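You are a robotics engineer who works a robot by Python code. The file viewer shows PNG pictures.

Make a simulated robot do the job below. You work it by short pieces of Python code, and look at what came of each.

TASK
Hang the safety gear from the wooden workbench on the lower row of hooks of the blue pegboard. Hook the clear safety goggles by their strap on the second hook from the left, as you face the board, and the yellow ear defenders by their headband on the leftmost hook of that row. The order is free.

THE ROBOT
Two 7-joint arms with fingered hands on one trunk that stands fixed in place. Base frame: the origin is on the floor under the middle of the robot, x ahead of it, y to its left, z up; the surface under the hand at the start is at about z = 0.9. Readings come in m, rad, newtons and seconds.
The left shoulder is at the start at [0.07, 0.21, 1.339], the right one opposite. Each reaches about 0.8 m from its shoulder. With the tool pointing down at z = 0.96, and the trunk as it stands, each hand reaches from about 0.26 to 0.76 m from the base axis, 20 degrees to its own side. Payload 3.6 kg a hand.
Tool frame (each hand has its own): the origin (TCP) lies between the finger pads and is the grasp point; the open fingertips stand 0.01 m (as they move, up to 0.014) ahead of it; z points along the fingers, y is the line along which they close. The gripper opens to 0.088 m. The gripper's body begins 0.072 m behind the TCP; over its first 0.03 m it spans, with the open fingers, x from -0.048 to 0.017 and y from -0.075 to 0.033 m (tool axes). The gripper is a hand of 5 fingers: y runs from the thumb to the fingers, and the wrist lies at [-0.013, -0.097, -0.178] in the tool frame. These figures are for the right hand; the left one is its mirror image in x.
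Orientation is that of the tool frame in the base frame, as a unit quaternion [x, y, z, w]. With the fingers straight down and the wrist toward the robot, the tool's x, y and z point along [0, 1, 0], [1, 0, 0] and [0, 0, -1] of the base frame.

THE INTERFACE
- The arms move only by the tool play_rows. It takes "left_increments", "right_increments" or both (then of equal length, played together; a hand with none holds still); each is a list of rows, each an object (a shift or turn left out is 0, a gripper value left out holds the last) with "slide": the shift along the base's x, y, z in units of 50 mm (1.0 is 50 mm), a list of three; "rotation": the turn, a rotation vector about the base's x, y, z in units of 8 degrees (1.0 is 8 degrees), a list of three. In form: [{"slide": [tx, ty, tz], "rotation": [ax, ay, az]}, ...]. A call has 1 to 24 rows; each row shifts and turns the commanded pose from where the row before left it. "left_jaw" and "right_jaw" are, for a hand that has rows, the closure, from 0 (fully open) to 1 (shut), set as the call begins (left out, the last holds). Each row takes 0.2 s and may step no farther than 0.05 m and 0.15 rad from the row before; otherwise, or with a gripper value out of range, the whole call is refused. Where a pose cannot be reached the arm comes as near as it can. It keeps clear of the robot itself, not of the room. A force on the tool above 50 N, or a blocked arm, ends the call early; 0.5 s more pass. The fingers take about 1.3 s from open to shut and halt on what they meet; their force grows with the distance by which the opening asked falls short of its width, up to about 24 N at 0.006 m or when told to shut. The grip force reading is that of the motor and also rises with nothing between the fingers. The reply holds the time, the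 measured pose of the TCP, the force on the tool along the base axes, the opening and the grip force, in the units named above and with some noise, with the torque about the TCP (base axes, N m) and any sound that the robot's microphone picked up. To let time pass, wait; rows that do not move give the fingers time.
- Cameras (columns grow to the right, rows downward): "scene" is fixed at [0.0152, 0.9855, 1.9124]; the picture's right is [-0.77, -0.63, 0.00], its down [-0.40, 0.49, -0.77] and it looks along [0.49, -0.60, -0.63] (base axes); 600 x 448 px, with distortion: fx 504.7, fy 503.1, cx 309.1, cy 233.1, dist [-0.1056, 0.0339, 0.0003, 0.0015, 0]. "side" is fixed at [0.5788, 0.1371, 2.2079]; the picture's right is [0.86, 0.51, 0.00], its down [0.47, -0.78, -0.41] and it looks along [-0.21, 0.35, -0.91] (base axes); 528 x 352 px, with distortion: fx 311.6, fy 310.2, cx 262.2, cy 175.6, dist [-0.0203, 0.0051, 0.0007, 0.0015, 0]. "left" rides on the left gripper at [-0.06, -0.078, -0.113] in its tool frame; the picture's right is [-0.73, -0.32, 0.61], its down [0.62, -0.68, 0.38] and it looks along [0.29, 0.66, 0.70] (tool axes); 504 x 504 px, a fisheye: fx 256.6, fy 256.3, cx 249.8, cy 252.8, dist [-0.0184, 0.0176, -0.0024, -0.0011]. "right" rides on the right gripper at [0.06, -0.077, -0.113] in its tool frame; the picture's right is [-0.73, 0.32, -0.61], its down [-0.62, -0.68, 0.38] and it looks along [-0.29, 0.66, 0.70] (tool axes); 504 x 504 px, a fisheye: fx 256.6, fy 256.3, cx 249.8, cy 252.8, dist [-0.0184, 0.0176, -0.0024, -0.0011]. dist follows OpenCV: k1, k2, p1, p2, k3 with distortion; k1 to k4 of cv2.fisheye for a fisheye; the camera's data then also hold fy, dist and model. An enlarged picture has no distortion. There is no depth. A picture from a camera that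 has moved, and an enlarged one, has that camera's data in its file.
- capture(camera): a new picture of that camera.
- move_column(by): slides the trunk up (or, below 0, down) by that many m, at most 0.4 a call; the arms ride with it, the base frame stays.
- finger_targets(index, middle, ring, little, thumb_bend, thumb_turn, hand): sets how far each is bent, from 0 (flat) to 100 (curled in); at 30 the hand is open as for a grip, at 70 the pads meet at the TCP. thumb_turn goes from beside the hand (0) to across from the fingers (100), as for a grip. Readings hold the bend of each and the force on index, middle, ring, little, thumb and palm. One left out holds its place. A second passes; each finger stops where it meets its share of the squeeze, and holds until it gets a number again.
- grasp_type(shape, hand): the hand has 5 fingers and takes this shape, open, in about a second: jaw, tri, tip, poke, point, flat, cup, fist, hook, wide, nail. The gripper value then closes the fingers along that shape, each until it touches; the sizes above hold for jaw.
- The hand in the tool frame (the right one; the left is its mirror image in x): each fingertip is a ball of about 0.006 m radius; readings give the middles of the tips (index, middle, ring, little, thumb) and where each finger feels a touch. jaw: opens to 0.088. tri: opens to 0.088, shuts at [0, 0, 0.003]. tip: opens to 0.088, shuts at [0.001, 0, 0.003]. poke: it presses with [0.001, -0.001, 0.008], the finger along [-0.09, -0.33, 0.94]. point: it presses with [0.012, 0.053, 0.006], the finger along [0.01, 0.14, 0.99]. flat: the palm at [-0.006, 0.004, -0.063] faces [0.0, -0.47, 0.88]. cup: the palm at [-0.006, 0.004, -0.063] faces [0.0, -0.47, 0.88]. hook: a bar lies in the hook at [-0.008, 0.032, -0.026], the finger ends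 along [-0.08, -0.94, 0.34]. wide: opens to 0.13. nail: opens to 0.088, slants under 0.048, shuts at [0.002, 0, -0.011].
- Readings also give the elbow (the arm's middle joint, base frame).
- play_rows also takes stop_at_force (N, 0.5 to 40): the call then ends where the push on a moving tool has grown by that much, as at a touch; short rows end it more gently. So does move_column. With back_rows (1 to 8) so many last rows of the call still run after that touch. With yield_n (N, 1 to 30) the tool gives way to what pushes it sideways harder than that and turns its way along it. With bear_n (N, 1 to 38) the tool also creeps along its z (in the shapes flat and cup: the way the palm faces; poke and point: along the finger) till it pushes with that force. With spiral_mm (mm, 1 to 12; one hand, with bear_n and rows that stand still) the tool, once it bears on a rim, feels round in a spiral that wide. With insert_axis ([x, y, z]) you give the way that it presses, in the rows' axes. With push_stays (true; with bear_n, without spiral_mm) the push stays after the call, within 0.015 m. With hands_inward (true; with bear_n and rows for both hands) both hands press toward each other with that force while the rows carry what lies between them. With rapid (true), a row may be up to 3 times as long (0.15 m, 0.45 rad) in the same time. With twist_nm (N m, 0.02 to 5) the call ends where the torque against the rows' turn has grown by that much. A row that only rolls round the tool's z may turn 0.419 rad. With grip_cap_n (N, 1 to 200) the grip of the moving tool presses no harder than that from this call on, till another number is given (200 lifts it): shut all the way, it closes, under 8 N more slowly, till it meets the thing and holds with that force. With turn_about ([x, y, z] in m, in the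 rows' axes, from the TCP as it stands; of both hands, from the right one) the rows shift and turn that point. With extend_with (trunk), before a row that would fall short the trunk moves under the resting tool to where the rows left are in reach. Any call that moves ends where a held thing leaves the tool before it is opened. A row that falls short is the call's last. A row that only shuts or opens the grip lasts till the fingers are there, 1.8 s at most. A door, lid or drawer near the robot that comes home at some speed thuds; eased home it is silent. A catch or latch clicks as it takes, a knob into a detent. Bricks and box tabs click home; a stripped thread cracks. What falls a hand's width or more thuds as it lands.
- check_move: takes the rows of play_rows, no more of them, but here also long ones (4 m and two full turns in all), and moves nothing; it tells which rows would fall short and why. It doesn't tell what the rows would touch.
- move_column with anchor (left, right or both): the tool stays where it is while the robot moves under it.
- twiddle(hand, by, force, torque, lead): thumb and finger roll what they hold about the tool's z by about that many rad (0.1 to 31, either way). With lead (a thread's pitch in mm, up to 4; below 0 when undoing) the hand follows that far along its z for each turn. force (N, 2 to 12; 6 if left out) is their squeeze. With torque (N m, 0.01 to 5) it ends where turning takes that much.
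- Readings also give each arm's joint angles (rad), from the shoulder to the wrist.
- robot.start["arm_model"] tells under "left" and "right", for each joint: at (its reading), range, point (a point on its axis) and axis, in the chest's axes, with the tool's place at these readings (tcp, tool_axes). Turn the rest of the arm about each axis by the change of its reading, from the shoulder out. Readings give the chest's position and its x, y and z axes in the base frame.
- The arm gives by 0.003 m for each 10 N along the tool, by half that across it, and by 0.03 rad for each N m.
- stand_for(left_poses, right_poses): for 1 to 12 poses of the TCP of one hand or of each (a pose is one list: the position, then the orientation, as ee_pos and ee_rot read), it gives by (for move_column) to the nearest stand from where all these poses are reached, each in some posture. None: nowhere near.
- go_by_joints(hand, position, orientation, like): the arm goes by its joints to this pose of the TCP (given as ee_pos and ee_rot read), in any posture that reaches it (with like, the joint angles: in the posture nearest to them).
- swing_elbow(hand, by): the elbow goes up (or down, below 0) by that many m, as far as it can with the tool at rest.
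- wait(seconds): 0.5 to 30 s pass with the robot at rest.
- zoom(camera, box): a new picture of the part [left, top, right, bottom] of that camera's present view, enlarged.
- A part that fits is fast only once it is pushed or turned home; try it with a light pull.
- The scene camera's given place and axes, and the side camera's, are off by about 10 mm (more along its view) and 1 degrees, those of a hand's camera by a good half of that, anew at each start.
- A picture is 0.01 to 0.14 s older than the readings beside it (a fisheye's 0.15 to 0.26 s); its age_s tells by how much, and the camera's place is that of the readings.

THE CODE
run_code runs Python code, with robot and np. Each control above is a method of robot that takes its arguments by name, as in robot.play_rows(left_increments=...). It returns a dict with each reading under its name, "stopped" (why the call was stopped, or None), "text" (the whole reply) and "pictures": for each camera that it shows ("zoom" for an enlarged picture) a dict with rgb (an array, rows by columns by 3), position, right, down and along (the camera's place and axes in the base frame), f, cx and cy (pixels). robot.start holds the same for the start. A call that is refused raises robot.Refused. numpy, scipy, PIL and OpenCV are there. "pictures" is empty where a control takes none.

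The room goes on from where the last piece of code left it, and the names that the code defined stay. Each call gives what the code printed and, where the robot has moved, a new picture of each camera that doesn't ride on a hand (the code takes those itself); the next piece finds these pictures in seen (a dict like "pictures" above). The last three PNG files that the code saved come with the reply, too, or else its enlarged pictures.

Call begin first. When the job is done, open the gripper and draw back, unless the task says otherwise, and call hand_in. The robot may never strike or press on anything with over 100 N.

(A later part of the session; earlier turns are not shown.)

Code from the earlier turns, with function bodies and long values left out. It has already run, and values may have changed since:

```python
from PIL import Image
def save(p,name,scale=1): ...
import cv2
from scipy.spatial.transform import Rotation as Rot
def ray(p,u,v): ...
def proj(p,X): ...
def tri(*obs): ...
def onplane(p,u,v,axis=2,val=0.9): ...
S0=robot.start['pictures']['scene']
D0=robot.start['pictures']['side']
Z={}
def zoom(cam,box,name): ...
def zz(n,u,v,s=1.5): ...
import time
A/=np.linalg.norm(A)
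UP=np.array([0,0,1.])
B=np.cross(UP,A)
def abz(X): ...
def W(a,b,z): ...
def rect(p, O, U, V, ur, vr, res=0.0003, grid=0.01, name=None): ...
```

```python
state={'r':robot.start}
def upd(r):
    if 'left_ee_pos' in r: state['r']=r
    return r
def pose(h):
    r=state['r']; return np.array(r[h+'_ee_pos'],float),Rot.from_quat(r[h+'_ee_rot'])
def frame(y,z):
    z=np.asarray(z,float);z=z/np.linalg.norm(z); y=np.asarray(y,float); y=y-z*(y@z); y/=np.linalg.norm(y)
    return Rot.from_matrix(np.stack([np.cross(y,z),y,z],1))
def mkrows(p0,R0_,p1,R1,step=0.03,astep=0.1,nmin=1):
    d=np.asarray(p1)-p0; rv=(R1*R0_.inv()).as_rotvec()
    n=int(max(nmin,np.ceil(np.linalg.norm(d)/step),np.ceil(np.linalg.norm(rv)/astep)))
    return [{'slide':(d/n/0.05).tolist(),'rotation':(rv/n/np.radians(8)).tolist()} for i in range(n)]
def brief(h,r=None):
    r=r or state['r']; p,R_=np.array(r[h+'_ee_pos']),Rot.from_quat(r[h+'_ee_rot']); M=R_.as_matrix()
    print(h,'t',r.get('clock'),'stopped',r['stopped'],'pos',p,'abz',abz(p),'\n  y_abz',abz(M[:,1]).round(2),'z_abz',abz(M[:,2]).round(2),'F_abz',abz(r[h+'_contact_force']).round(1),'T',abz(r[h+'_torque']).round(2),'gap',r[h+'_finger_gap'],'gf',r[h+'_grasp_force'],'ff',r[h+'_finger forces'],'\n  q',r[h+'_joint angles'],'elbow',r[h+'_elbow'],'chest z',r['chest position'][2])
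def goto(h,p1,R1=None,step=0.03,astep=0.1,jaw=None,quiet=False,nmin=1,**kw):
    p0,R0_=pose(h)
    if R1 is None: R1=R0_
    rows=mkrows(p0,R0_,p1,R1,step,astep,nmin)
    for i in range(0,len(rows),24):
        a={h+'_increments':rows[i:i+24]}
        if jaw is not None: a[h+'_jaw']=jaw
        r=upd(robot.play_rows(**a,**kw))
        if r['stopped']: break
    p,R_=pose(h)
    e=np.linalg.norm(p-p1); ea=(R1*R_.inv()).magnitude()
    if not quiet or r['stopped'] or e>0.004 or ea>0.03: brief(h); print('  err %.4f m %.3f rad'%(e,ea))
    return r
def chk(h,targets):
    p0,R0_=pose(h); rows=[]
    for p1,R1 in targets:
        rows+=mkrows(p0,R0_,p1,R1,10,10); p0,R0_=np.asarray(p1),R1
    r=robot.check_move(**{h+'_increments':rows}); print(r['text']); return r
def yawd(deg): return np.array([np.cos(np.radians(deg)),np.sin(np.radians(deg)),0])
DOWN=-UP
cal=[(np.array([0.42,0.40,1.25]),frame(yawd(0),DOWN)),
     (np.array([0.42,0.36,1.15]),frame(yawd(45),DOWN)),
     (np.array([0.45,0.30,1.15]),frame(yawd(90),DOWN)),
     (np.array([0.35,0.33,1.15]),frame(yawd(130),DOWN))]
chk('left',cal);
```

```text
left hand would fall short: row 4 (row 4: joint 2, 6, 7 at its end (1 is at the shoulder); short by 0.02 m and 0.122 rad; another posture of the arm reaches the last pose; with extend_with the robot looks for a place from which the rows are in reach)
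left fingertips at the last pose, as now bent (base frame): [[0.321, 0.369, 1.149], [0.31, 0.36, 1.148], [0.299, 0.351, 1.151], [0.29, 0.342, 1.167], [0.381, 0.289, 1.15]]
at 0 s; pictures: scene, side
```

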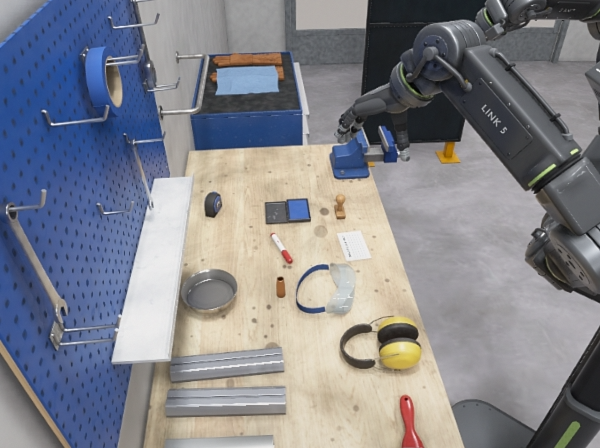

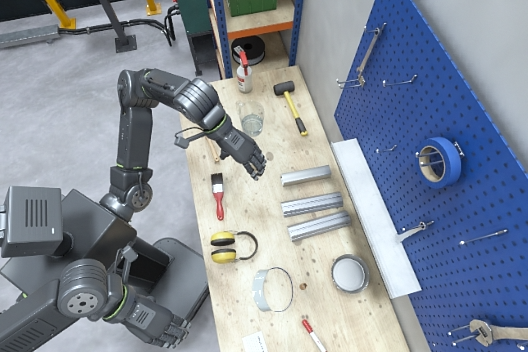

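```python
from scipy.optimize import least_squares
AM=robot.start['arm_model']
def fk(h,q,chest=None,pts=False):
    m=AM[h]; 
    if chest is None: chest=np.array(state['r']['chest position'])
    CA=np.array(robot.start['chest axes']).T
    Rm=np.eye(3); t=np.zeros(3); P=[]
    for i in range(7):
        pt=np.array(m['point'][i]); ax=np.array(m['axis'][i]); ax=ax/np.linalg.norm(ax)
        P.append(Rm@pt+t)
        Ri=cv2.Rodrigues(ax*(q[i]-m['at'][i]))[0]
        t=t+Rm@(pt-Ri@pt); Rm=Rm@Ri
    p=CA@(Rm@np.array(m['tcp'])+t)+chest; M=CA@Rm@np.array(m['tool_axes']).T
    if pts: return p,M,np.array(P)@CA.T+chest
    return p,M
def ik(h,p,R_,q0,chest=None,w=0.002):
    lo,hi=np.array(AM[h]['range']).T; Mt=R_.as_matrix(); q0=np.clip(q0,lo+1e-3,hi-1e-3)
    def f(q):
        pp,M=fk(h,q,chest); return np.r_[pp-p,0.2*cv2.Rodrigues(M@Mt.T)[0].ravel(),w*(q-q0)]
    s=least_squares(f,q0,bounds=(lo,hi),max_nfev=60); return s.x,np.linalg.norm(s.fun[:6]),np.min(np.minimum(s.x-lo,hi-s.x))
def iks(h,p,R_,cz=1.339,n=25,seed=0,show=6):
    rng=np.random.default_rng(seed); lo,hi=np.array(AM[h]['range']).T; out=[]; ch=np.array([0.0024,0.0013,cz])
    for i in range(n):
        q,e,m=ik(h,p,R_,rng.uniform(lo,hi),ch,w=0.0003)
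        if e<0.002: out.append((m,q,fk(h,q,ch,True)[2][3]))
    out.sort(key=lambda x:-x[0])
    for m,q,el in out[:show]: print('  margin %.2f'%m,q.round(2),'elbow',el.round(2))
    if not out: print('  none')
    return out
print(fk('left',robot.start['left_joint angles']))
t=time.time()
print('ear pick y=+b'); iks('left',W(0.42,0.0,0.94),frame(B,DOWN));
print('ear hang y=+b'); iks('left',W(0.93,0.31,1.29),frame(B,A),cz=1.3);
print('gog pick y=+a'); iks('left',W(0.51,-0.225,0.94),frame(A,DOWN));
print('gog hang y=up'); iks('left',W(0.92,0.026,1.33),frame(UP,A),cz=1.3);
print(time.time()-t)
```

```text
(array([0.36056599, 0.38257709, 1.52360597]), array([[ 5.51669767e-04,  1.00000117e+00,  1.39852842e-03],
       [ 1.00000218e+00, -5.47580142e-04,  4.43309993e-04],
       [ 4.43909075e-04,  1.39845415e-03, -1.00000364e+00]]))
ear pick y=+b
  margin 0.02 [ 1.6   0.8  -2.44  2.04  1.49 -1.39 -2.69] elbow [0.3  0.42 1.32]
  margin 0.01 [ 1.59  0.81 -2.42  2.04  1.48 -1.4  -2.7 ] elbow [0.3  0.42 1.32]
ear hang y=+b
  margin 0.84 [ 1.35  0.56  1.37  0.87  1.71  0.12 -1.36] elbow [0.31 0.4  1.25]
  margin 0.84 [ 1.49  0.55  1.55  0.87 -0.73 -0.    0.83] elbow [0.32 0.4  1.28]
  margin 0.84 [ 1.46  0.55  1.52  0.87 -1.52 -0.02  1.66] elbow [0.31 0.4  1.27]
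  margin 0.84 [ 1.49  0.55  1.55  0.87 -1.06 -0.    1.16] elbow [0.32 0.4  1.28]
  margin 0.76 [ 0.97  0.73  0.81  0.87  2.1   0.47 -0.95] elbow [0.26 0.43 1.19]
  margin 0.64 [ 0.87  0.81  0.64  0.87  2.23  0.57 -0.82] elbow [0.24 0.44 1.19]
gog pick y=+a
  margin 0.12 [ 1.64  0.41 -2.44  1.7   0.9  -1.15  2.44] elbow [0.36 0.31 1.34]
  margin 0.11 [ 1.47  0.55 -2.17  1.7  -2.37  1.31 -0.85] elbow [0.34 0.35 1.29]
  margin 0.05 [ 0.2  -0.35  0.1   1.7  -0.75 -1.33  0.62] elbow [0.16 0.11 1.06]
  margin 0.02 [ 1.33  0.61 -1.97  1.7  -2.46  1.4  -0.96] elbow [0.33 0.36 1.26]
  margin 0.01 [ 1.31  0.61 -1.95  1.7  -2.47  1.41 -0.97] elbow [0.33 0.36 1.26]
  margin 0.00 [ 0.2  -0.23 -0.01  1.7   2.47  1.41 -2.42] elbow [0.16 0.14 1.05]
gog hang y=up
  margin 0.97 [ 0.79  0.66  0.19  1.    0.96  0.36 -0.77] elbow [0.26 0.4  1.15]
  margin 0.97 [ 0.8   0.65  0.21  1.    0.91  0.35 -0.75] elbow [0.26 0.4  1.15]
  margin 0.97 [ 0.82  0.57  0.34  1.    0.59  0.29 -0.56] elbow [0.27 0.38 1.15]
  margin 0.87 [ 0.79  0.85 -0.17  1.    1.46  0.55 -0.94] elbow [0.24 0.44 1.18]
  margin 0.85 [ 0.9   0.44  0.58  1.   -0.21  0.26 -0.01] elbow [0.3  0.36 1.15]
  margin 0.80 [ 0.8   0.86 -0.2   1.   -1.66 -0.56  2.2 ] elbow [0.24 0.44 1.18]
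12.420339345932007
at 0 s; pictures: none, as the robot has not moved
```

```python
def tilt(t): t=np.radians(t); return np.cos(t)*DOWN+np.sin(t)*A
for cz in (1.339,1.40):
  for t in (0,15,30):
    for bb in (0.0,-0.07):
        print('cz',cz,'tilt',t,'b',bb); iks('left',W(0.42,bb,0.93),frame(B,tilt(t)),cz=cz,n=12,show=2)
```

```text
cz 1.339 tilt 0 b 0.0
  margin 0.02 [ 1.56  0.8  -2.41  2.01  1.46 -1.4  -2.7 ] elbow [0.3  0.42 1.31]
cz 1.339 tilt 0 b -0.07
  margin 0.00 [ 1.53  0.6  -2.33  1.83  1.61 -1.41 -2.73] elbow [0.33 0.37 1.31]
cz 1.339 tilt 15 b 0.0
  margin 0.00 [ 1.57  0.65 -2.51  2.09  1.32 -1.41 -2.33] elbow [0.32 0.38 1.31]
cz 1.339 tilt 15 b -0.07
  margin 0.00 [ 1.56  0.47 -2.43  1.9   1.5  -1.41 -2.4 ] elbow [0.35 0.33 1.31]
cz 1.339 tilt 30 b 0.0
  none
cz 1.339 tilt 30 b -0.07
  margin 0.00 [ 1.57  0.26 -2.56  1.91  1.46 -1.41 -2.08] elbow [0.37 0.27 1.32]
  margin 0.00 [ 1.57  0.26 -2.56  1.91 -1.68  1.41  1.06] elbow [0.37 0.27 1.32]
cz 1.4 tilt 0 b 0.0
  margin 0.01 [ 1.28  0.78 -2.25  1.83  1.34 -1.41 -2.74] elbow [0.29 0.41 1.32]
cz 1.4 tilt 0 b -0.07
  margin 0.00 [ 1.31  0.58 -2.22  1.65  1.49 -1.41 -2.77] elbow [0.33 0.36 1.31]
cz 1.4 tilt 15 b 0.0
  margin 0.00 [ 1.33  0.64 -2.4   1.9   1.21 -1.41 -2.37] elbow [0.32 0.38 1.32]
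cz 1.4 tilt 15 b -0.07
  margin 0.00 [ 1.35  0.45 -2.36  1.72  1.38 -1.41 -2.43] elbow [0.34 0.33 1.32]
cz 1.4 tilt 30 b 0.0
  none
cz 1.4 tilt 30 b -0.07
  margin 0.00 [ 1.38  0.26 -2.53  1.71 -1.78  1.41  1.03] elbow [0.36 0.27 1.32]
  margin 0.00 [ 1.38  0.26 -2.53  1.71  1.36 -1.41 -2.11] elbow [0.36 0.27 1.32]
at 0 s; pictures: none, as the robot has not moved
```

```python
def ikm(h,p,R_,q0,cz):
    lo,hi=np.array(AM[h]['range']).T; Mt=R_.as_matrix(); q0=np.clip(q0,lo+1e-3,hi-1e-3); ch=np.array([0.0024,0.0013,cz])
    def f(q):
        pp,M=fk(h,q,ch); m=np.minimum(q-lo,hi-q)
        return np.r_[pp-p,0.2*cv2.Rodrigues(M@Mt.T)[0].ravel(),0.006*np.exp(-m/0.2)]
    s=least_squares(f,q0,bounds=(lo,hi),max_nfev=80); q=s.x
    return q,np.linalg.norm(s.fun[:6]),np.min(np.minimum(q-lo,hi-q)),fk(h,q,ch,True)[2][3]
seeds=[np.array([1.6,0.8,-2.3,2.0,1.49,-1.3,-2.6]),np.array([1.6,0.8,-2.3,2.0,-1.65,1.3,0.5]),np.array([0.3,1.5,-0.3,1.8,1.8,-1.2,-1.5]),np.array([0.3,1.5,-0.3,1.8,-1.3,1.2,1.5]),np.array([0.3,1.5,-0.3,1.8,1.5,-1.0,1.0])]
def best(h,p,R_,cz,show=2):
    o=[ikm(h,p,R_,s,cz) for s in seeds]; o=[x for x in o if x[1]<0.002]; o.sort(key=lambda x:-x[2])
    for q,e,m,el in o[:show]: print('   m %.2f'%m,q.round(2),el.round(2))
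    if not o: print('   none')
for cz in (1.15,1.25,1.339,1.40):
  for t in (-15,0,15):
        print('cz',cz,'tilt',t); best('left',W(0.42,0.0,0.93),frame(B,tilt(t)),cz)
```

```text
cz 1.15 tilt -15
   m 0.07 [-0.7   2.49  0.26  2.19 -0.96  1.35 -0.11] [0.25 0.39 1.32]
   m 0.02 [-0.69  2.55  0.22  2.19  2.23 -1.3   2.98] [0.26 0.38 1.33]
cz 1.15 tilt 0
   m 0.07 [-0.71  2.49  0.34  2.33 -1.15  1.34  0.25] [0.25 0.39 1.32]
   m 0.06 [-0.72  2.48  0.36  2.33  1.98 -1.35 -2.88] [0.25 0.39 1.32]
cz 1.15 tilt 15
   m 0.02 [-0.78  2.55  0.43  2.44  1.81 -1.38 -2.52] [0.27 0.37 1.32]
   m 0.02 [-0.78  2.55  0.43  2.44 -1.33  1.38  0.63] [0.27 0.37 1.32]
cz 1.25 tilt -15
   m 0.08 [-1.08  2.46  0.35  2.08 -1.16  1.22 -0.  ] [0.3  0.39 1.34]
   m 0.00 [ 1.93  0.86 -2.57  2.08 -1.29  1.41  0.08] [0.28 0.43 1.3 ]
cz 1.25 tilt 0
   m 0.06 [-1.09  2.49  0.4   2.21 -1.39  1.23  0.4 ] [0.31 0.39 1.34]
   m 0.00 [ 1.93  0.8  -2.56  2.21  1.66 -1.41 -2.71] [0.29 0.42 1.31]
cz 1.25 tilt 15
   none
cz 1.339 tilt -15
   m 0.08 [ 1.6   0.81 -2.45  1.88 -1.43  1.33  0.08] [0.3  0.42 1.32]
   m 0.08 [ 1.6   0.81 -2.45  1.88 -1.43  1.33  0.08] [0.3  0.42 1.32]
cz 1.339 tilt 0
   m 0.07 [ 1.6   0.76 -2.48  2.01  1.49 -1.34 -2.69] [0.31 0.41 1.32]
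   m 0.07 [ 1.6   0.76 -2.48  2.01  1.49 -1.34 -2.69] [0.31 0.41 1.32]
cz 1.339 tilt 15
   m 0.03 [ 1.58  0.63 -2.53  2.09 -1.81  1.39  0.82] [0.33 0.38 1.32]
   m 0.03 [ 1.58  0.63 -2.53  2.09 -1.81  1.39  0.82] [0.33 0.38 1.32]
cz 1.4 tilt -15
   m 0.14 [ 1.39  0.75 -2.38  1.7  -1.49  1.27  0.04] [0.3  0.4  1.34]
   m 0.14 [ 1.39  0.75 -2.38  1.7  -1.49  1.27  0.04] [0.3  0.4  1.34]
cz 1.4 tilt 0
   m 0.13 [ 1.39  0.7  -2.41  1.83  1.42 -1.29 -2.71] [0.31 0.39 1.34]
   m 0.13 [ 1.39  0.7  -2.41  1.83  1.42 -1.29 -2.71] [0.31 0.39 1.34]
cz 1.4 tilt 15
   m 0.07 [ 1.38  0.59 -2.48  1.9  -1.89  1.35  0.8 ] [0.33 0.37 1.33]
   m 0.07 [ 1.38  0.59 -2.48  1.9  -1.89  1.35  0.8 ] [0.33 0.37 1.33]
at 0 s; pictures: none, as the robot has not moved
```

```python
views=[]
def snap(h,tiles=True):
    r=robot.capture(camera=h); p=r['pictures'][h]; P,R_=pose(h)
    v={'cam':h,'P':P,'R':R_,'full':p,'tiles':[]}
    if tiles:
        for box in ([42,42,262,262],[242,42,462,262],[42,242,262,462],[242,242,462,462]):
            v['tiles'].append(robot.zoom(camera=h,box=box)['pictures']['zoom'])
    views.append(v); return v
snap('left'); snap('right')
print(views[0]['full']['position'], views[0]['P']+views[0]['R'].apply([-0.06,-0.078,-0.113]))
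goto('left',np.array([0.42,0.40,1.25]),frame(yawd(0),DOWN),step=0.04); upd(robot.wait(seconds=0.6)); v=snap('left'); save(v['full'],'a.png',1.5)
goto('left',np.array([0.42,0.36,1.15]),frame(yawd(45),DOWN),step=0.04); upd(robot.wait(seconds=0.6)); v=snap('left'); save(v['full'],'b.png',1.5)
goto('left',np.array([0.45,0.30,1.15]),frame(yawd(90),DOWN),step=0.04); upd(robot.wait(seconds=0.6)); v=snap('left'); save(v['full'],'c.png',1.5)
```

```text
[0.2847 0.3258 1.6347] [0.28382978 0.32573978 1.635595  ]
left t 2.0 stopped None pos [0.4182 0.3987 1.2515] abz [ 0.5777 -0.0089  1.2515] 
  y_abz [ 0.71 -0.7   0.  ] z_abz [-0. -0. -1.] F_abz [-0.1  0.4 -0.6] T [ 0.01 -0.02  0.02] gap 0.0879 gf 0.0 ff [0.0, 0.0, 0.0, 0.0, 0.0, 0.0] 
  q [0.4, 2.086, -0.389, 2.168, 1.698, -0.766, 0.501] elbow [0.0401, 0.4827, 1.4801] chest z 1.3386
  err 0.0027 m 0.003 rad
left t 5.7 stopped None pos [0.4214 0.3585 1.1486] abz [ 0.5518 -0.0398  1.1486] 
  y_abz [ 1.  0. -0.] z_abz [-0.  0. -1.] F_abz [ 0.4 -0.2  0.6] T [0.   0.   0.01] gap 0.0879 gf 0.1 ff [0.1, 0.0, 0.0, 0.0, 0.0, 0.0] 
  q [-0.391, 2.11, 0.14, 2.346, 1.047, -1.185, 1.977] elbow [0.1584, 0.4695, 1.4796] chest z 1.3388
  err 0.0025 m 0.007 rad
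left t 8.5 stopped None pos [0.4501 0.2997 1.15  ] abz [ 0.5311 -0.1018  1.15  ] 
  y_abz [0.7  0.72 0.  ] z_abz [ 0. -0. -1.] F_abz [ 0.5  0.4 -0.8] T [-0.01  0.01 -0.03] gap 0.0879 gf 0.1 ff [0.0, 0.0, 0.0, 0.0, 0.0, 0.0] 
  q [-0.78, 2.553, 0.503, 2.037, 1.648, -1.419, 2.665] elbow [0.2734, 0.3681, 1.5106] chest z 1.3385
  err 0.0003 m 0.007 rad
at 9 s; pictures: scene, side, a.png, b.png, c.png
```

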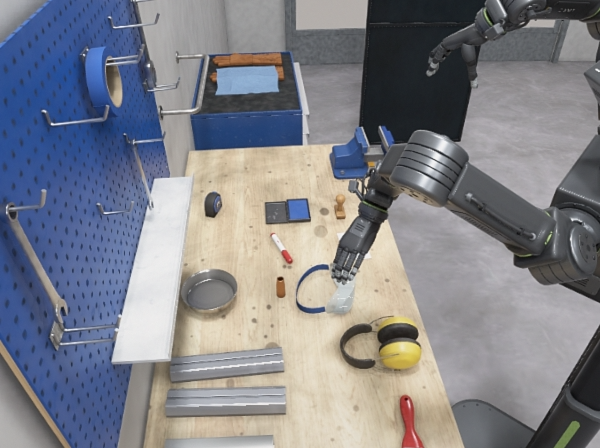

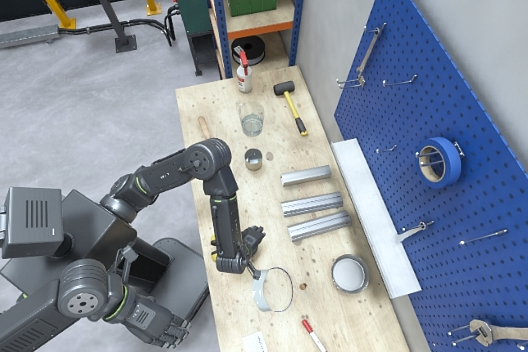

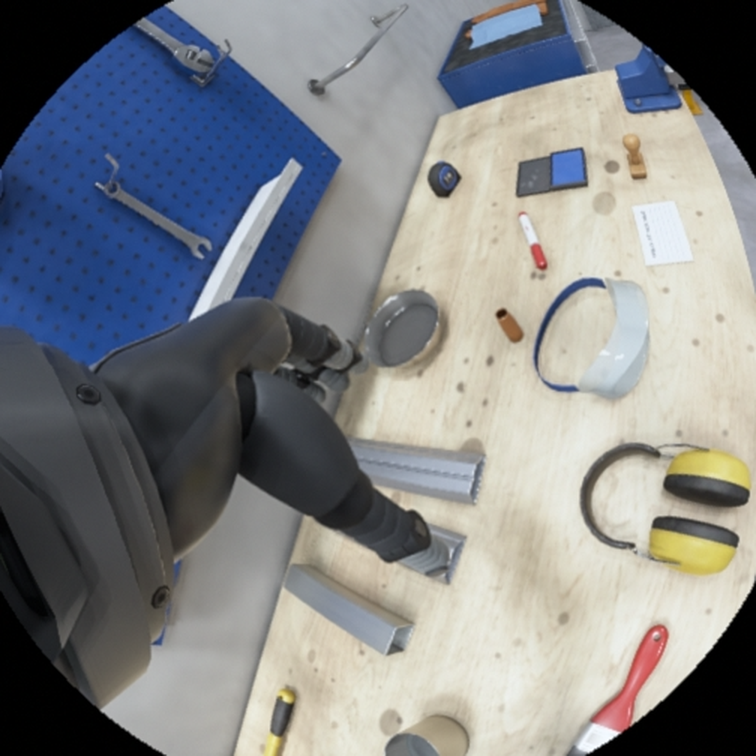

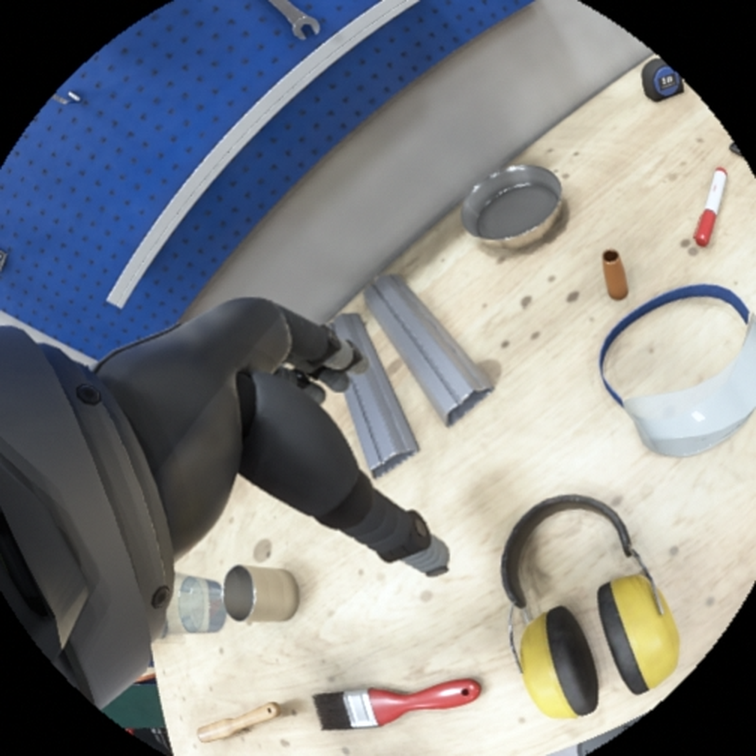

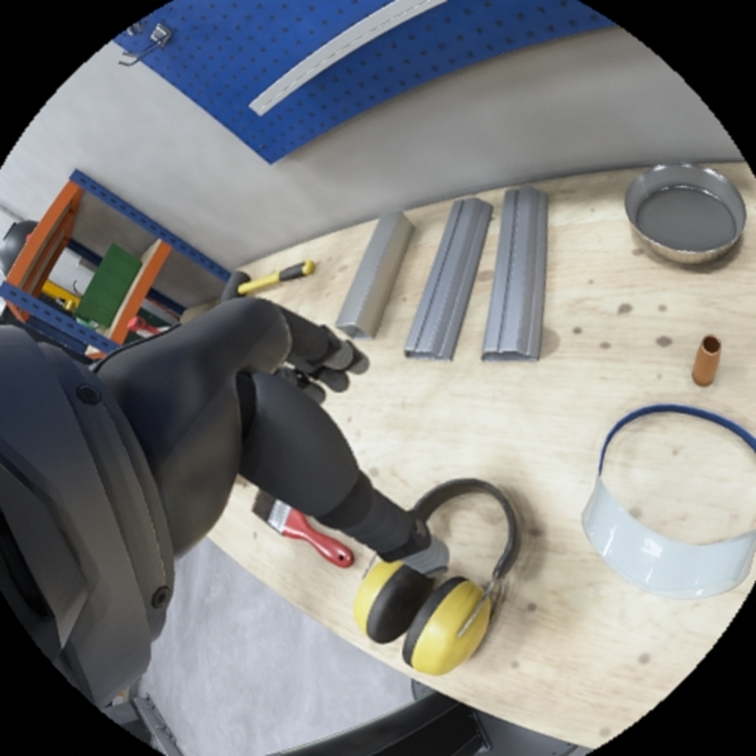

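```python
def view(h,p,R_,name=None):
    goto(h,p,R_,step=0.04,quiet=True); upd(robot.wait(seconds=0.7)); v=snap(h)
    if name: save(v['full'],name,1.5)
    return v
seq=[(np.array([0.52,0.22,1.12]),frame(yawd(30),DOWN)),
     (np.array([0.48,0.24,1.14]),frame(yawd(-30),DOWN)),
     (W(0.62,-0.12,1.18),frame(A,tilt(30))),
     (W(0.72,0.0,1.36),frame(UP+A*0.01,tilt(65))),
     (W(0.72,0.22,1.36),frame(UP+A*0.01,tilt(65)))]
chk('left',seq);
```

```text
every row is in reach
left fingertips at the last pose, as now bent (base frame): [[0.377, 0.674, 1.404], [0.368, 0.685, 1.404], [0.357, 0.693, 1.406], [0.337, 0.691, 1.411], [0.343, 0.648, 1.315]]
at 9 s; pictures: scene, side
```

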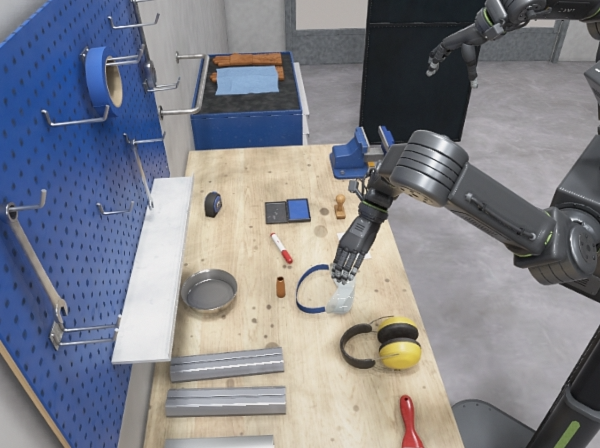

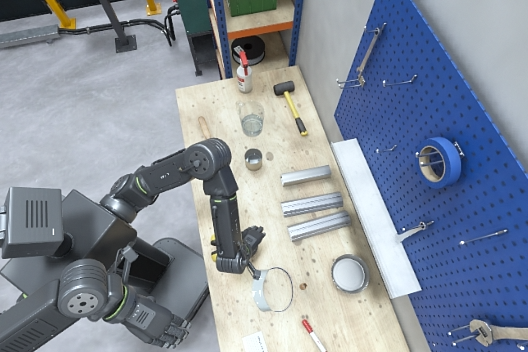

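```python
for i,(p,R_) in enumerate(seq):
    view('left',p,R_,['d.png',None,None,'e.png','f.png'][i])
    if i==0:
        zoom_g=robot.zoom(camera='left',box=[220,230,480,490])['pictures']['zoom']; Z['l_gog2']=zoom_g
    if i>=3:
        for nm,X in (('h1',[0.47,0.853,1.44]),('h2',[0.66,0.685,1.44])):
            u,v=proj(views[-1]['full'],X)[0]; print(i,nm,u,v)
            if 45<u<459 and 45<v<459: Z[f'l{i}_{nm}']=robot.zoom(camera='left',box=[int(u-45),int(v-45),int(u+45),int(v+45)])['pictures']['zoom']
brief('left')
```

```text
3 h1 164.9837349229278 332.9415693543209
3 h2 270.9033736245153 247.79213312846454
4 h1 250.30883652900386 263.86709464604155
4 h2 379.63460517700196 157.99418571114168
left t 25.1 stopped None pos [0.3594 0.6598 1.3585] abz [0.7189 0.2185 1.3585] 
  y_abz [ 0.41 -0.    0.91] z_abz [ 0.91 -0.   -0.41] F_abz [ 0.1  0.2 -1.2] T [ 0.05 -0.01  0.01] gap 0.0879 gf 0.1 ff [0.0, 0.1, 0.0, 0.0, 0.1, 0.1] 
  q [0.653, 2.318, -1.182, 2.121, -0.489, -0.976, 2.538] elbow [-0.0372, 0.457, 1.4955] chest z 1.3393
at 25 s; pictures: scene, side, d.png, e.png, f.png
```

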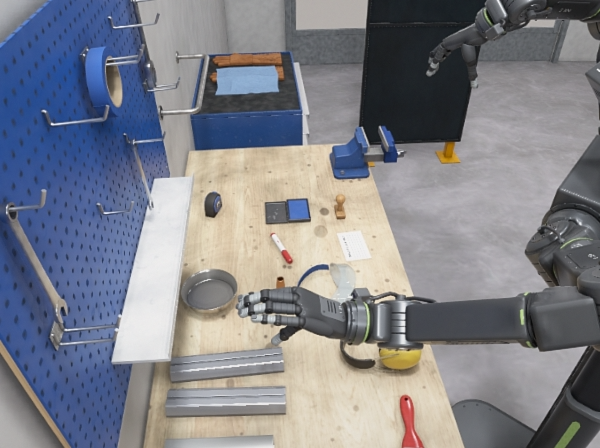

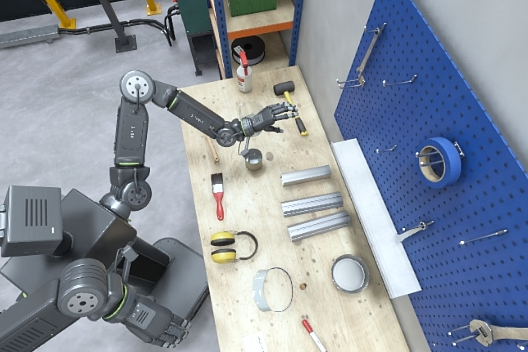

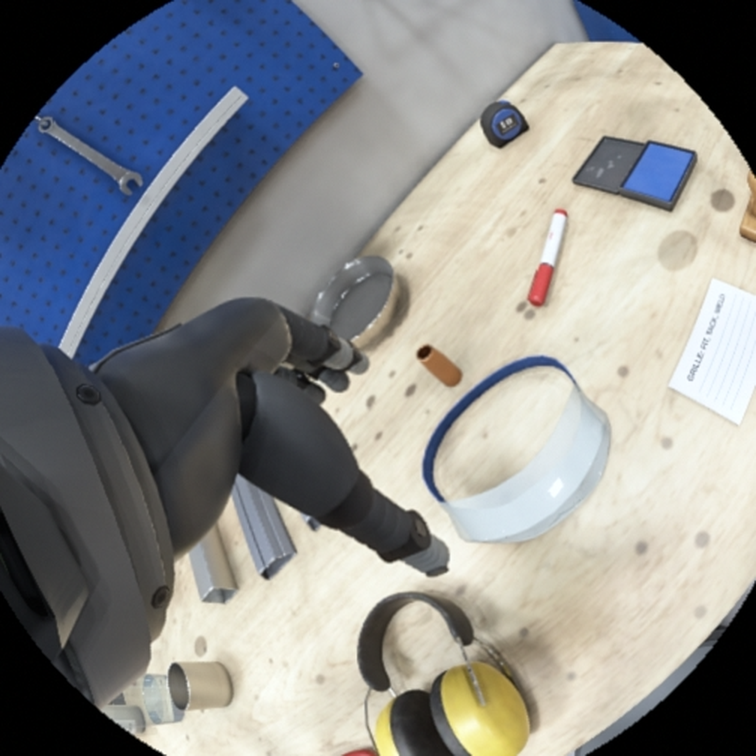

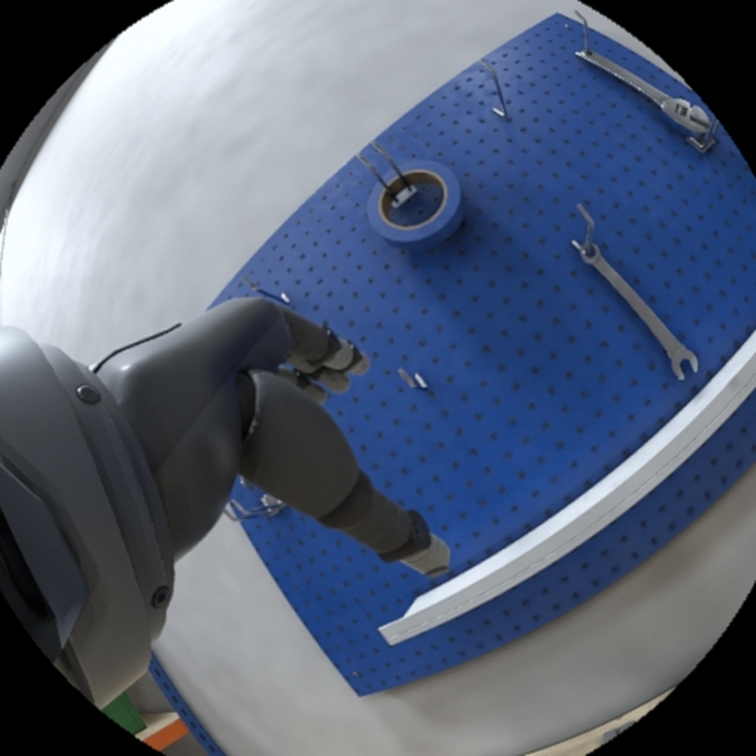

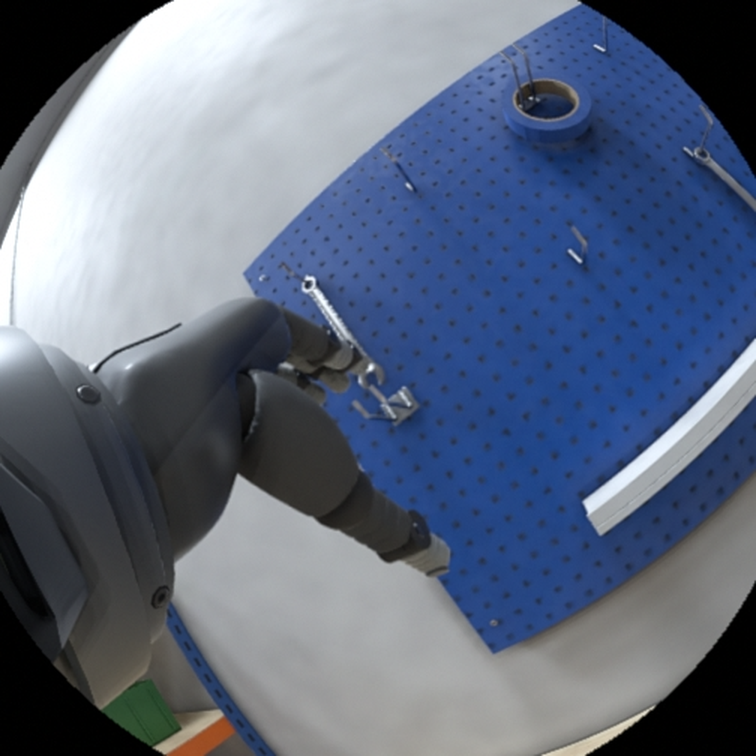

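```python
for cam,boxes in (('scene',[[180,150,380,300],[160,230,400,409],[280,150,440,270]]),('side',[[190,200,400,340],[180,90,360,210]])):
    full=robot.capture(camera=cam)['pictures'][cam]
    views.append({'cam':cam,'full':full,'tiles':[robot.zoom(camera=cam,box=b)['pictures']['zoom'] for b in boxes]})
sift=cv2.SIFT_create(contrastThreshold=0.01)
def camR(p): return np.stack([p['right'],p['down'],p['along']],1)
def feats(v,zt=0.89):
    K=[];Dd=[];Rr=[]
    res=0.001; ur=(-0.45,0.65); vr=(-1.0,-0.3)
    for p in v['tiles']:
        us=np.arange(ur[0],ur[1],res); vs=np.arange(vr[0],vr[1],res); uu,vv=np.meshgrid(us,vs)
        X=W(0,0,zt)+uu.reshape(-1,1)*(-B)+vv.reshape(-1,1)*(-A)
        px=proj(p,X).astype(np.float32).reshape(len(vs),len(us),2)
        dep=((X-p['position'])@p['along']).reshape(len(vs),len(us))
        h_,w_=p['rgb'].shape[:2]
        m=(px[...,0]>3)&(px[...,0]<w_-4)&(px[...,1]>3)&(px[...,1]<h_-4)&(dep>0.02)
        if m.sum()<2000: continue
        g=cv2.remap(cv2.cvtColor(p['rgb'].astype(np.uint8),cv2.COLOR_RGB2GRAY),px[...,0],px[...,1],cv2.INTER_LINEAR,borderMode=cv2.BORDER_REPLICATE)
        mm=cv2.erode((m&(cv2.erode(g,np.ones((3,3)))>70)).astype(np.uint8),np.ones((9,9)))
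        kp,d=sift.detectAndCompute(g,mm)
        if d is None: continue
        for k,dd in zip(kp,d):
            Xk=W(0,0,zt)+(ur[0]+k.pt[0]*res)*(-B)+(vr[0]+k.pt[1]*res)*(-A)
            r_=camR(p).T@(Xk-p['position']); K.append(Xk[:2]);Dd.append(dd);Rr.append(r_/np.linalg.norm(r_))
    return np.array(K),np.array(Dd,np.float32),np.array(Rr)
t=time.time()
F=[feats(v) for v in views]; print([ (v['cam'],len(f[0])) for v,f in zip(views,F)],time.time()-t)
pairs=[]
bf=cv2.BFMatcher()
for i in range(len(views)):
  for j in range(i+1,len(views)):
    if len(F[i][0])<10 or len(F[j][0])<10: continue
    mask=(np.linalg.norm(F[i][0][:,None]-F[j][0][None],axis=2)<0.06).astype(np.uint8)
    ms=bf.knnMatch(F[i][1],F[j][1],k=2,mask=mask)
    g=[(m[0].queryIdx,m[0].trainIdx) for m in ms if len(m)==2 and m[0].distance<0.75*m[1].distance and m[0].distance<260]
    if len(g)<10: continue
    g=np.array(g); H,inl=cv2.findHomography(F[i][0][g[:,0]],F[j][0][g[:,1]],cv2.RANSAC,0.0015)
    if H is None or inl.sum()<12: continue
    g=g[inl.ravel()>0]; pairs.append((i,j,F[i][2][g[:,0]],F[j][2][g[:,1]]))
print([(i,j,len(a)) for i,j,a,b in pairs])
```

```text
[('left', 1746), ('right', 2054), ('left', 2051), ('left', 2062), ('left', 1422), ('left', 1969), ('left', 1503), ('left', 1330), ('left', 171), ('left', 91), ('scene', 3580), ('side', 5157)] 20.676434993743896
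[(0, 1, 281), (0, 2, 450), (0, 3, 211), (0, 4, 101), (0, 5, 234), (0, 6, 149), (0, 7, 142), (0, 10, 42), (0, 11, 199), (1, 2, 336), (1, 3, 285), (1, 4, 200), (1, 5, 260), (1, 6, 277), (1, 7, 202), (1, 10, 106), (1, 11, 304), (2, 3, 315), (2, 4, 154), (2, 5, 301), (2, 6, 222), (2, 7, 229), (2, 10, 96), (2, 11, 292), (3, 4, 180), (3, 5, 276), (3, 6, 175), (3, 7, 337), (3, 10, 119), (3, 11, 268), (4, 5, 149), (4, 6, 126), (4, 7, 219), (4, 10, 71), (4, 11, 215), (5, 6, 135), (5, 7, 217), (5, 10, 102), (5, 11, 216), (6, 7, 92), (6, 10, 85), (6, 11, 181), (7, 10, 141), (7, 11, 244), (8, 9, 25), (8, 11, 34), (9, 11, 29), (10, 11, 435)]
at 25 s; pictures: 096_zoom.png, 098_zoom.png, 099_zoom.png
```

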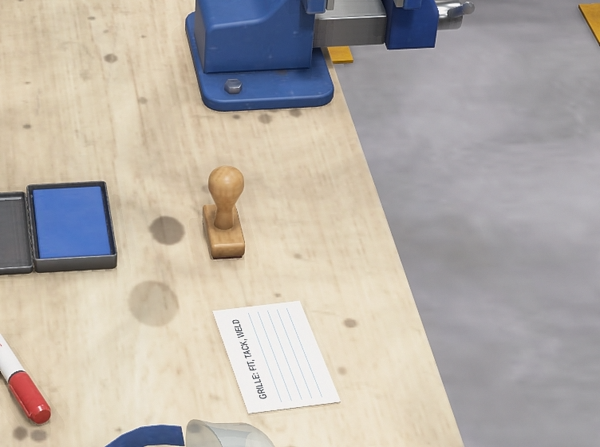

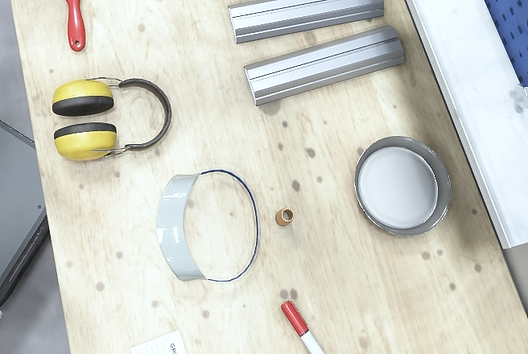

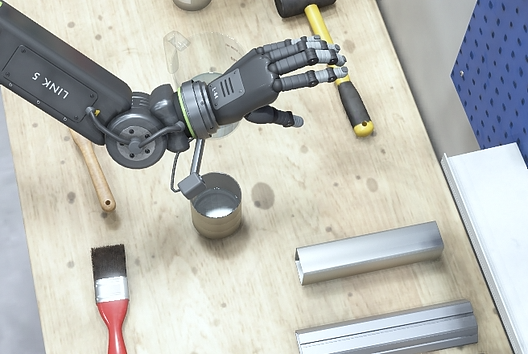

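```python
cams=['left','right','scene','side']
def corr(p,c):
    R_=camR(p); return p['position']+R_@c[:3], R_@Rot.from_rotvec(c[3:]).as_matrix()
nv=len(views)
def resid(x,extra=[]):
    C=x[:24].reshape(4,6); zt=x[24]; V=x[25:].reshape(nv,6); out=[]
    ps=[corr(v['full'],C[cams.index(v['cam'])]+V[i]) for i,v in enumerate(views)]
    for i,j,a,b in pairs:
        if i in (8,9) or j in (8,9): continue
        da=a@ps[i][1].T; db=b@ps[j][1].T
        ta=(zt-ps[i][0][2])/da[:,2]; tb=(zt-ps[j][0][2])/db[:,2]
        out.append(((ps[i][0]+da*ta[:,None])-(ps[j][0]+db*tb[:,None]))[:,:2].ravel()/0.0007/3)
    for obs in extra:
        Am=np.zeros((3,3)); bb=np.zeros(3); rs=[]
        for i,r_ in obs:
            d=ps[i][1]@r_; M=np.eye(3)-np.outer(d,d); Am+=M; bb+=M@ps[i][0]; rs.append((ps[i][0],M))
        X=np.linalg.solve(Am,bb)
        for o,M in rs: out.append(M@(X-o)/0.0005)
    out.append((C/np.array([0.01]*3+[0.017]*3)).ravel())
    out.append((V/np.array([0.0005]*3+[0.002]*3)).ravel())
    return np.concatenate(out)
x0=np.zeros(25+6*nv); x0[24]=0.9
s=least_squares(resid,x0,loss='soft_l1',x_scale=0.01); 
print(s.x[:24].reshape(4,6).round(4),s.x[24],np.median(np.abs(resid(s.x)))*0.0021); print(s.x[25:].reshape(nv,6).round(4))
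for n in ['l3_h2','l4_h1','l4_h2']: save(Z[n],n+'.png',1.5)
```

```text
[[-0.002   0.0027 -0.0073  0.0091  0.0082 -0.0043]
 [-0.0005 -0.001   0.0019 -0.0054 -0.0034 -0.0063]
 [ 0.0094 -0.0062  0.0039 -0.018   0.0012 -0.0062]
 [ 0.0021  0.0081  0.0036 -0.0027 -0.005  -0.0013]] 0.8968879550105037 0.0002585971935218367
[[-0.     -0.0002  0.0003 -0.0007  0.0007 -0.0006]
 [-0.     -0.      0.     -0.0001 -0.     -0.0001]
 [ 0.0003  0.0004  0.0012 -0.0015  0.0018  0.0005]
 [ 0.0002  0.0001  0.0004  0.0017  0.0004 -0.0009]
 [-0.0005 -0.0003 -0.0006  0.0003 -0.0008  0.0007]
 [-0.0011  0.0006 -0.0004  0.0008 -0.0015 -0.0002]
 [-0.0001 -0.0004 -0.0006  0.0003  0.0003 -0.0013]
 [ 0.0008 -0.0001  0.     -0.0007 -0.0008  0.0024]
 [ 0.      0.      0.     -0.      0.      0.    ]
 [ 0.     -0.     -0.      0.      0.     -0.    ]
 [ 0.     -0.      0.     -0.0002  0.     -0.0001]
 [ 0.      0.      0.     -0.     -0.0001 -0.    ]]
at 25 s; pictures: l3_h2.png, l4_h1.png, l4_h2.png
```

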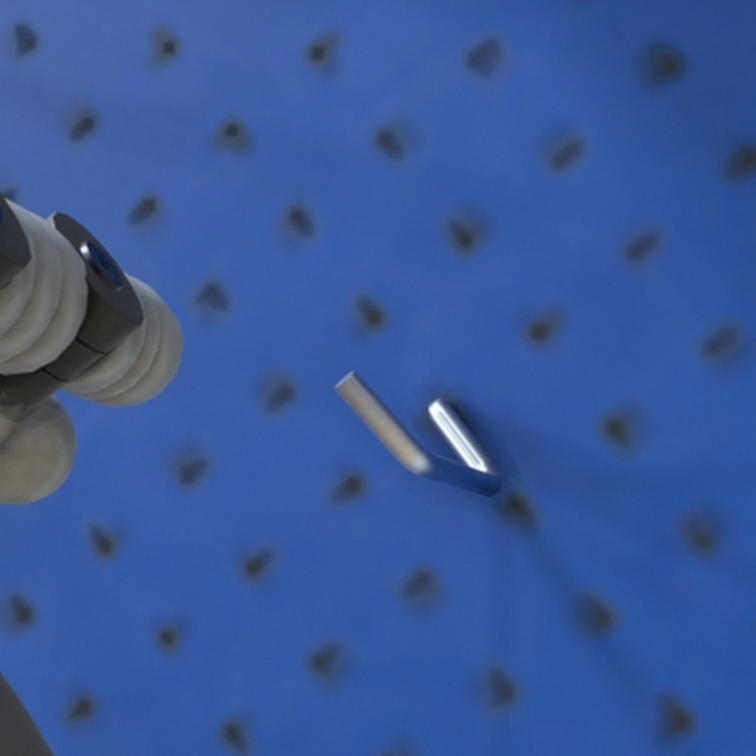

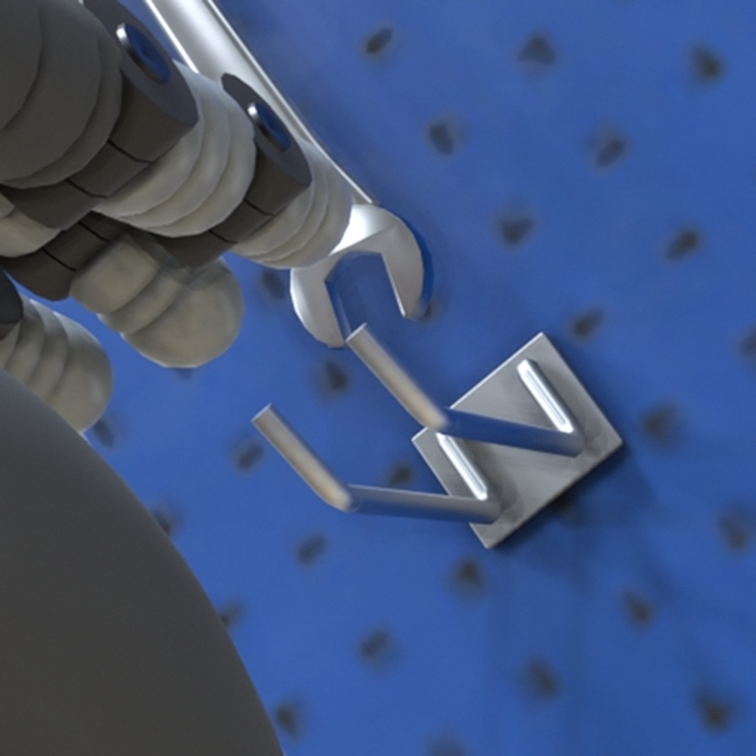

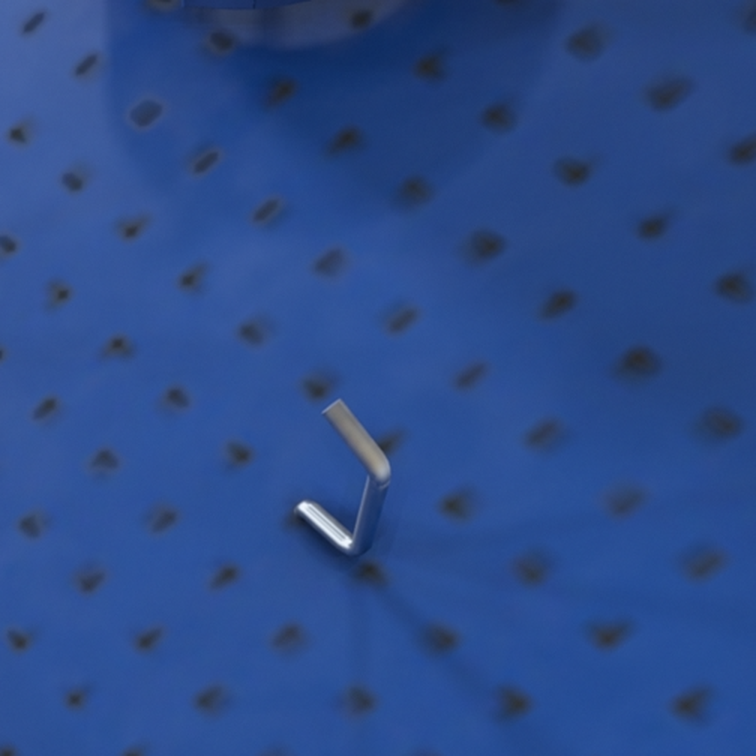

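```python
def cr(n,u,v,i):
    p,uu,vv=zz(n,u,v); return (i,camR(p).T@ray(p,uu,vv)[1])
extra=[[cr('sc_h1',655,289,10),cr('sd_h1',181,263,11),cr('l4_h1',262,413,9)],
       [cr('sc_h1',680,189,10),cr('sd_h1',206,319,11),cr('l4_h1',356,333,9)],
       [cr('sc_h2',568,244,10),cr('sd_h2',289,265,11),cr('l4_h2',331,406,9),cr('l3_h2',344,380,8)]]
s=least_squares(resid,s.x,loss='soft_l1',x_scale=0.01,args=(extra,))
print(s.x[:24].reshape(4,6).round(4),s.x[24]); print(s.x[25:].reshape(nv,6).round(4)[8:])
CC={c:s.x[:24].reshape(4,6)[i] for i,c in enumerate(cams)}; ZT=s.x[24]
def fix(p,cam):
    if p.get('fixed'): return p
    o,R_=corr(p,CC[cam]); q=dict(p); q['position']=o; q['right'],q['down'],q['along']=R_.T; q['fixed']=True; return q
for n in list(Z): Z[n]=fix(Z[n],{'sc':'scene','sd':'side'}.get(n[:2],{'l':'left','r':'right'}.get(n[0])))
def zoom(cam,box,name,s=1.5):
    z=robot.zoom(camera=cam,box=[int(b) for b in box]); p=fix(z['pictures']['zoom'],cam); Z[name]=p; save(p,name+'.png',s); return p
def T(label,*obs):
    X,e=tri(*obs); print(label,X,'abz',abz(X),e); return X
h1tl=T('h1 tip left',zz('sc_h1',655,289),zz('sd_h1',181,263),zz('l4_h1',262,413))
h1tr=T('h1 tip right',zz('sc_h1',680,189),zz('sd_h1',206,319),zz('l4_h1',356,333))
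h1kl=T('h1 knee left',zz('sc_h1',632,356),zz('sd_h1',194,297),zz('l4_h1',345,498))
h1kr=T('h1 knee right',zz('sc_h1',657,258),zz('sd_h1',218,353),zz('l4_h1',437,419))
h1rl=T('h1 root left',zz('sc_h1',236,398),zz('sd_h1',402,264),zz('l4_h1',490,511))
h1rr=T('h1 root right',zz('sc_h1',272,298),zz('sd_h1',430,319),zz('l4_h1',574,444))
h2t=T('h2 tip',zz('sc_h2',568,244),zz('sd_h2',289,265),zz('l4_h2',331,406),zz('l3_h2',344,380))
h2k=T('h2 knee',zz('sc_h2',543,323),zz('sd_h2',295,290),zz('l4_h2',380,473),zz('l3_h2',422,465))
h2r=T('h2 root',zz('sc_h2',310,345),zz('sd_h2',442,261),zz('l4_h2',357,548),zz('l3_h2',492,486))
h2b=T('h2 board',zz('sc_h2',246,263),zz('sd_h2',490,221))
T('shelf corner back left',zz('sc_h1',615,520),zz('sd_h2',65,143))
T('spanner tip L',zz('sc_h1',245,248),zz('sd_h1',405,226),zz('l4_h1',335,345))
T('bottle top',zz('sc_it',44,145),zz('sd_it',643,345),zz('l_gog',15,278),zz('r_it',598,126))
T('strap end L top',zz('sc_it',268,288),zz('sd_it',462,259),zz('l_gog',252,509))
T('strap end R top',zz('sc_it',287,74),zz('sd_it',477,483),zz('l_gog',376,180))
T('wire end L',zz('sc_it',647,532),zz('sd_it',220,61),zz('l_ear',333,418),zz('r_it',23,495))
T('wire end R',zz('sc_it',619,338),zz('sd_it',231,210),zz('l_ear',377,201),zz('r_it',330,464))
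S0=fix(S0,'scene'); D0=fix(D0,'side')
T('shelf front left',(S0,169,361),(D0,331,143))
T('shelf back right',(S0,154,178),(D0,422,291))
```

```text
[[-0.0035  0.002  -0.0086  0.0114  0.0095 -0.0018]
 [ 0.0001 -0.0013  0.0001 -0.0073 -0.002  -0.0033]
 [ 0.0057 -0.0095  0.0026 -0.0189  0.0045 -0.0038]
 [-0.0007  0.0077  0.0021 -0.0025 -0.002   0.0016]] 0.8992181963865306
[[ 0.      0.0002  0.     -0.001   0.0002  0.0001]
 [-0.0002  0.0001 -0.0002 -0.0002 -0.0007 -0.0003]
 [ 0.     -0.      0.     -0.0002  0.0001 -0.0001]
 [-0.      0.      0.     -0.     -0.      0.    ]]
h1 tip left [0.4361 0.8278 1.4378] abz [0.8913 0.2845 1.4378] [0.0004, 0.0003, 0.0005]
h1 tip right [0.4515 0.8122 1.4379] abz [0.8914 0.2626 1.4379] [0.0003, 0.0004, 0.0004]
h1 knee left [0.4422 0.8336 1.4199] abz [0.8997 0.2844 1.4199] [0.0004, 0.0009, 0.001]
h1 knee right [0.4574 0.8181 1.42  ] abz [0.8997 0.2627 1.42  ] [0.0004, 0.0007, 0.0008]
h1 root left [0.4901 0.8817 1.4165] abz [0.9676 0.2851 1.4165] [0.0003, 0.0003, 0.0001]
h1 root right [0.5058 0.8662 1.4165] abz [0.968  0.2631 1.4165] [0.0005, 0.0006, 0.0002]
h2 tip [0.64   0.6581 1.4365] abz [0.9178 0.0206 1.4365] [0.0004, 0.0003, 0.0004, 0.0005]
h2 knee [0.6461 0.6642 1.4183] abz [0.9264 0.0207 1.4183] [0.0004, 0.0002, 0.0005, 0.0004]
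h2 root [0.6768 0.6945 1.4164] abz [0.9695 0.0207 1.4164] [0.0005, 0.0005, 0.0002, 0.0002]
h2 board [0.6814 0.6989 1.4356] abz [0.9759 0.0207 1.4356] [0.0002, 0.0002]
shelf corner back left [0.5711 0.8083 1.2253] abz [0.9739 0.176  1.2253] [0.0007, 0.0007]
spanner tip L [0.4829 0.8687 1.4532] abz [0.9534 0.2809 1.4532] [0.0026, 0.0085, 0.0081]
bottle top [0.6632 0.2964 0.9617] abz [ 0.6807 -0.2536  0.9617] [0.0001, 0.001, 0.0009, 0.0001]
strap end L top [0.5219 0.286  0.9432] abz [ 0.5727 -0.162   0.9432] [0.0004, 0.0017, 0.0014]
strap end R top [0.6075 0.1591 0.9448] abz [ 0.5447 -0.3125  0.9448] [0.0008, 0.001, 0.0008]
wire end L [0.2895 0.3113 0.9711] abz [0.4247 0.019  0.9711] [0.0004, 0.0016, 0.0005, 0.0007]
wire end R [0.3586 0.2236 0.9712] abz [ 0.4125 -0.092   0.9712] [0.0002, 0.0008, 0.0008, 0.0003]
shelf front left [0.501  0.744  1.2239] abz [0.8789 0.1793 1.2239] [0.001, 0.001]
shelf back right [0.9535 0.4257 1.2247] abz [ 0.9784 -0.3649  1.2247] [0.0005, 0.0005]
at 25 s; pictures: none, as the robot has not moved
```

```python
for v in views:
    v['full']=fix(v['full'],v['cam']); v['tiles']=[fix(t_,v['cam']) for t_ in v['tiles']]
a=rect(Z['sd_it'],W(0,0,0.944),-B,-A,(0.13,0.34),(-0.66,-0.46),res=0.0004)
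b=rect(Z['sd_it'],W(0,0,0.966),-B,-A,(0.13,0.34),(-0.66,-0.46),res=0.0004)
c=rect(Z['l_gog'],W(0,0,0.944),-B,-A,(0.13,0.34),(-0.66,-0.46),res=0.0004)
d=rect(Z['l_gog'],W(0,0,0.966),-B,-A,(0.13,0.34),(-0.66,-0.46),res=0.0004)
Image.fromarray(np.vstack([np.hstack([a,b]),np.hstack([c,d])])).save('a.png')
a=rect(Z['sd_it'],W(0,0,0.937),-B,-A,(-0.05,0.12),(-0.57,-0.34),res=0.0003)
b=rect(Z['l_ear'],W(0,0,0.937),-B,-A,(-0.05,0.12),(-0.57,-0.34),res=0.0003)
Image.fromarray(np.hstack([a,b])).save('b.png')
save(Z['l_gog2'],'c.png',1.5)
```

```text
at 25 s; pictures: a.png, b.png, c.png
```

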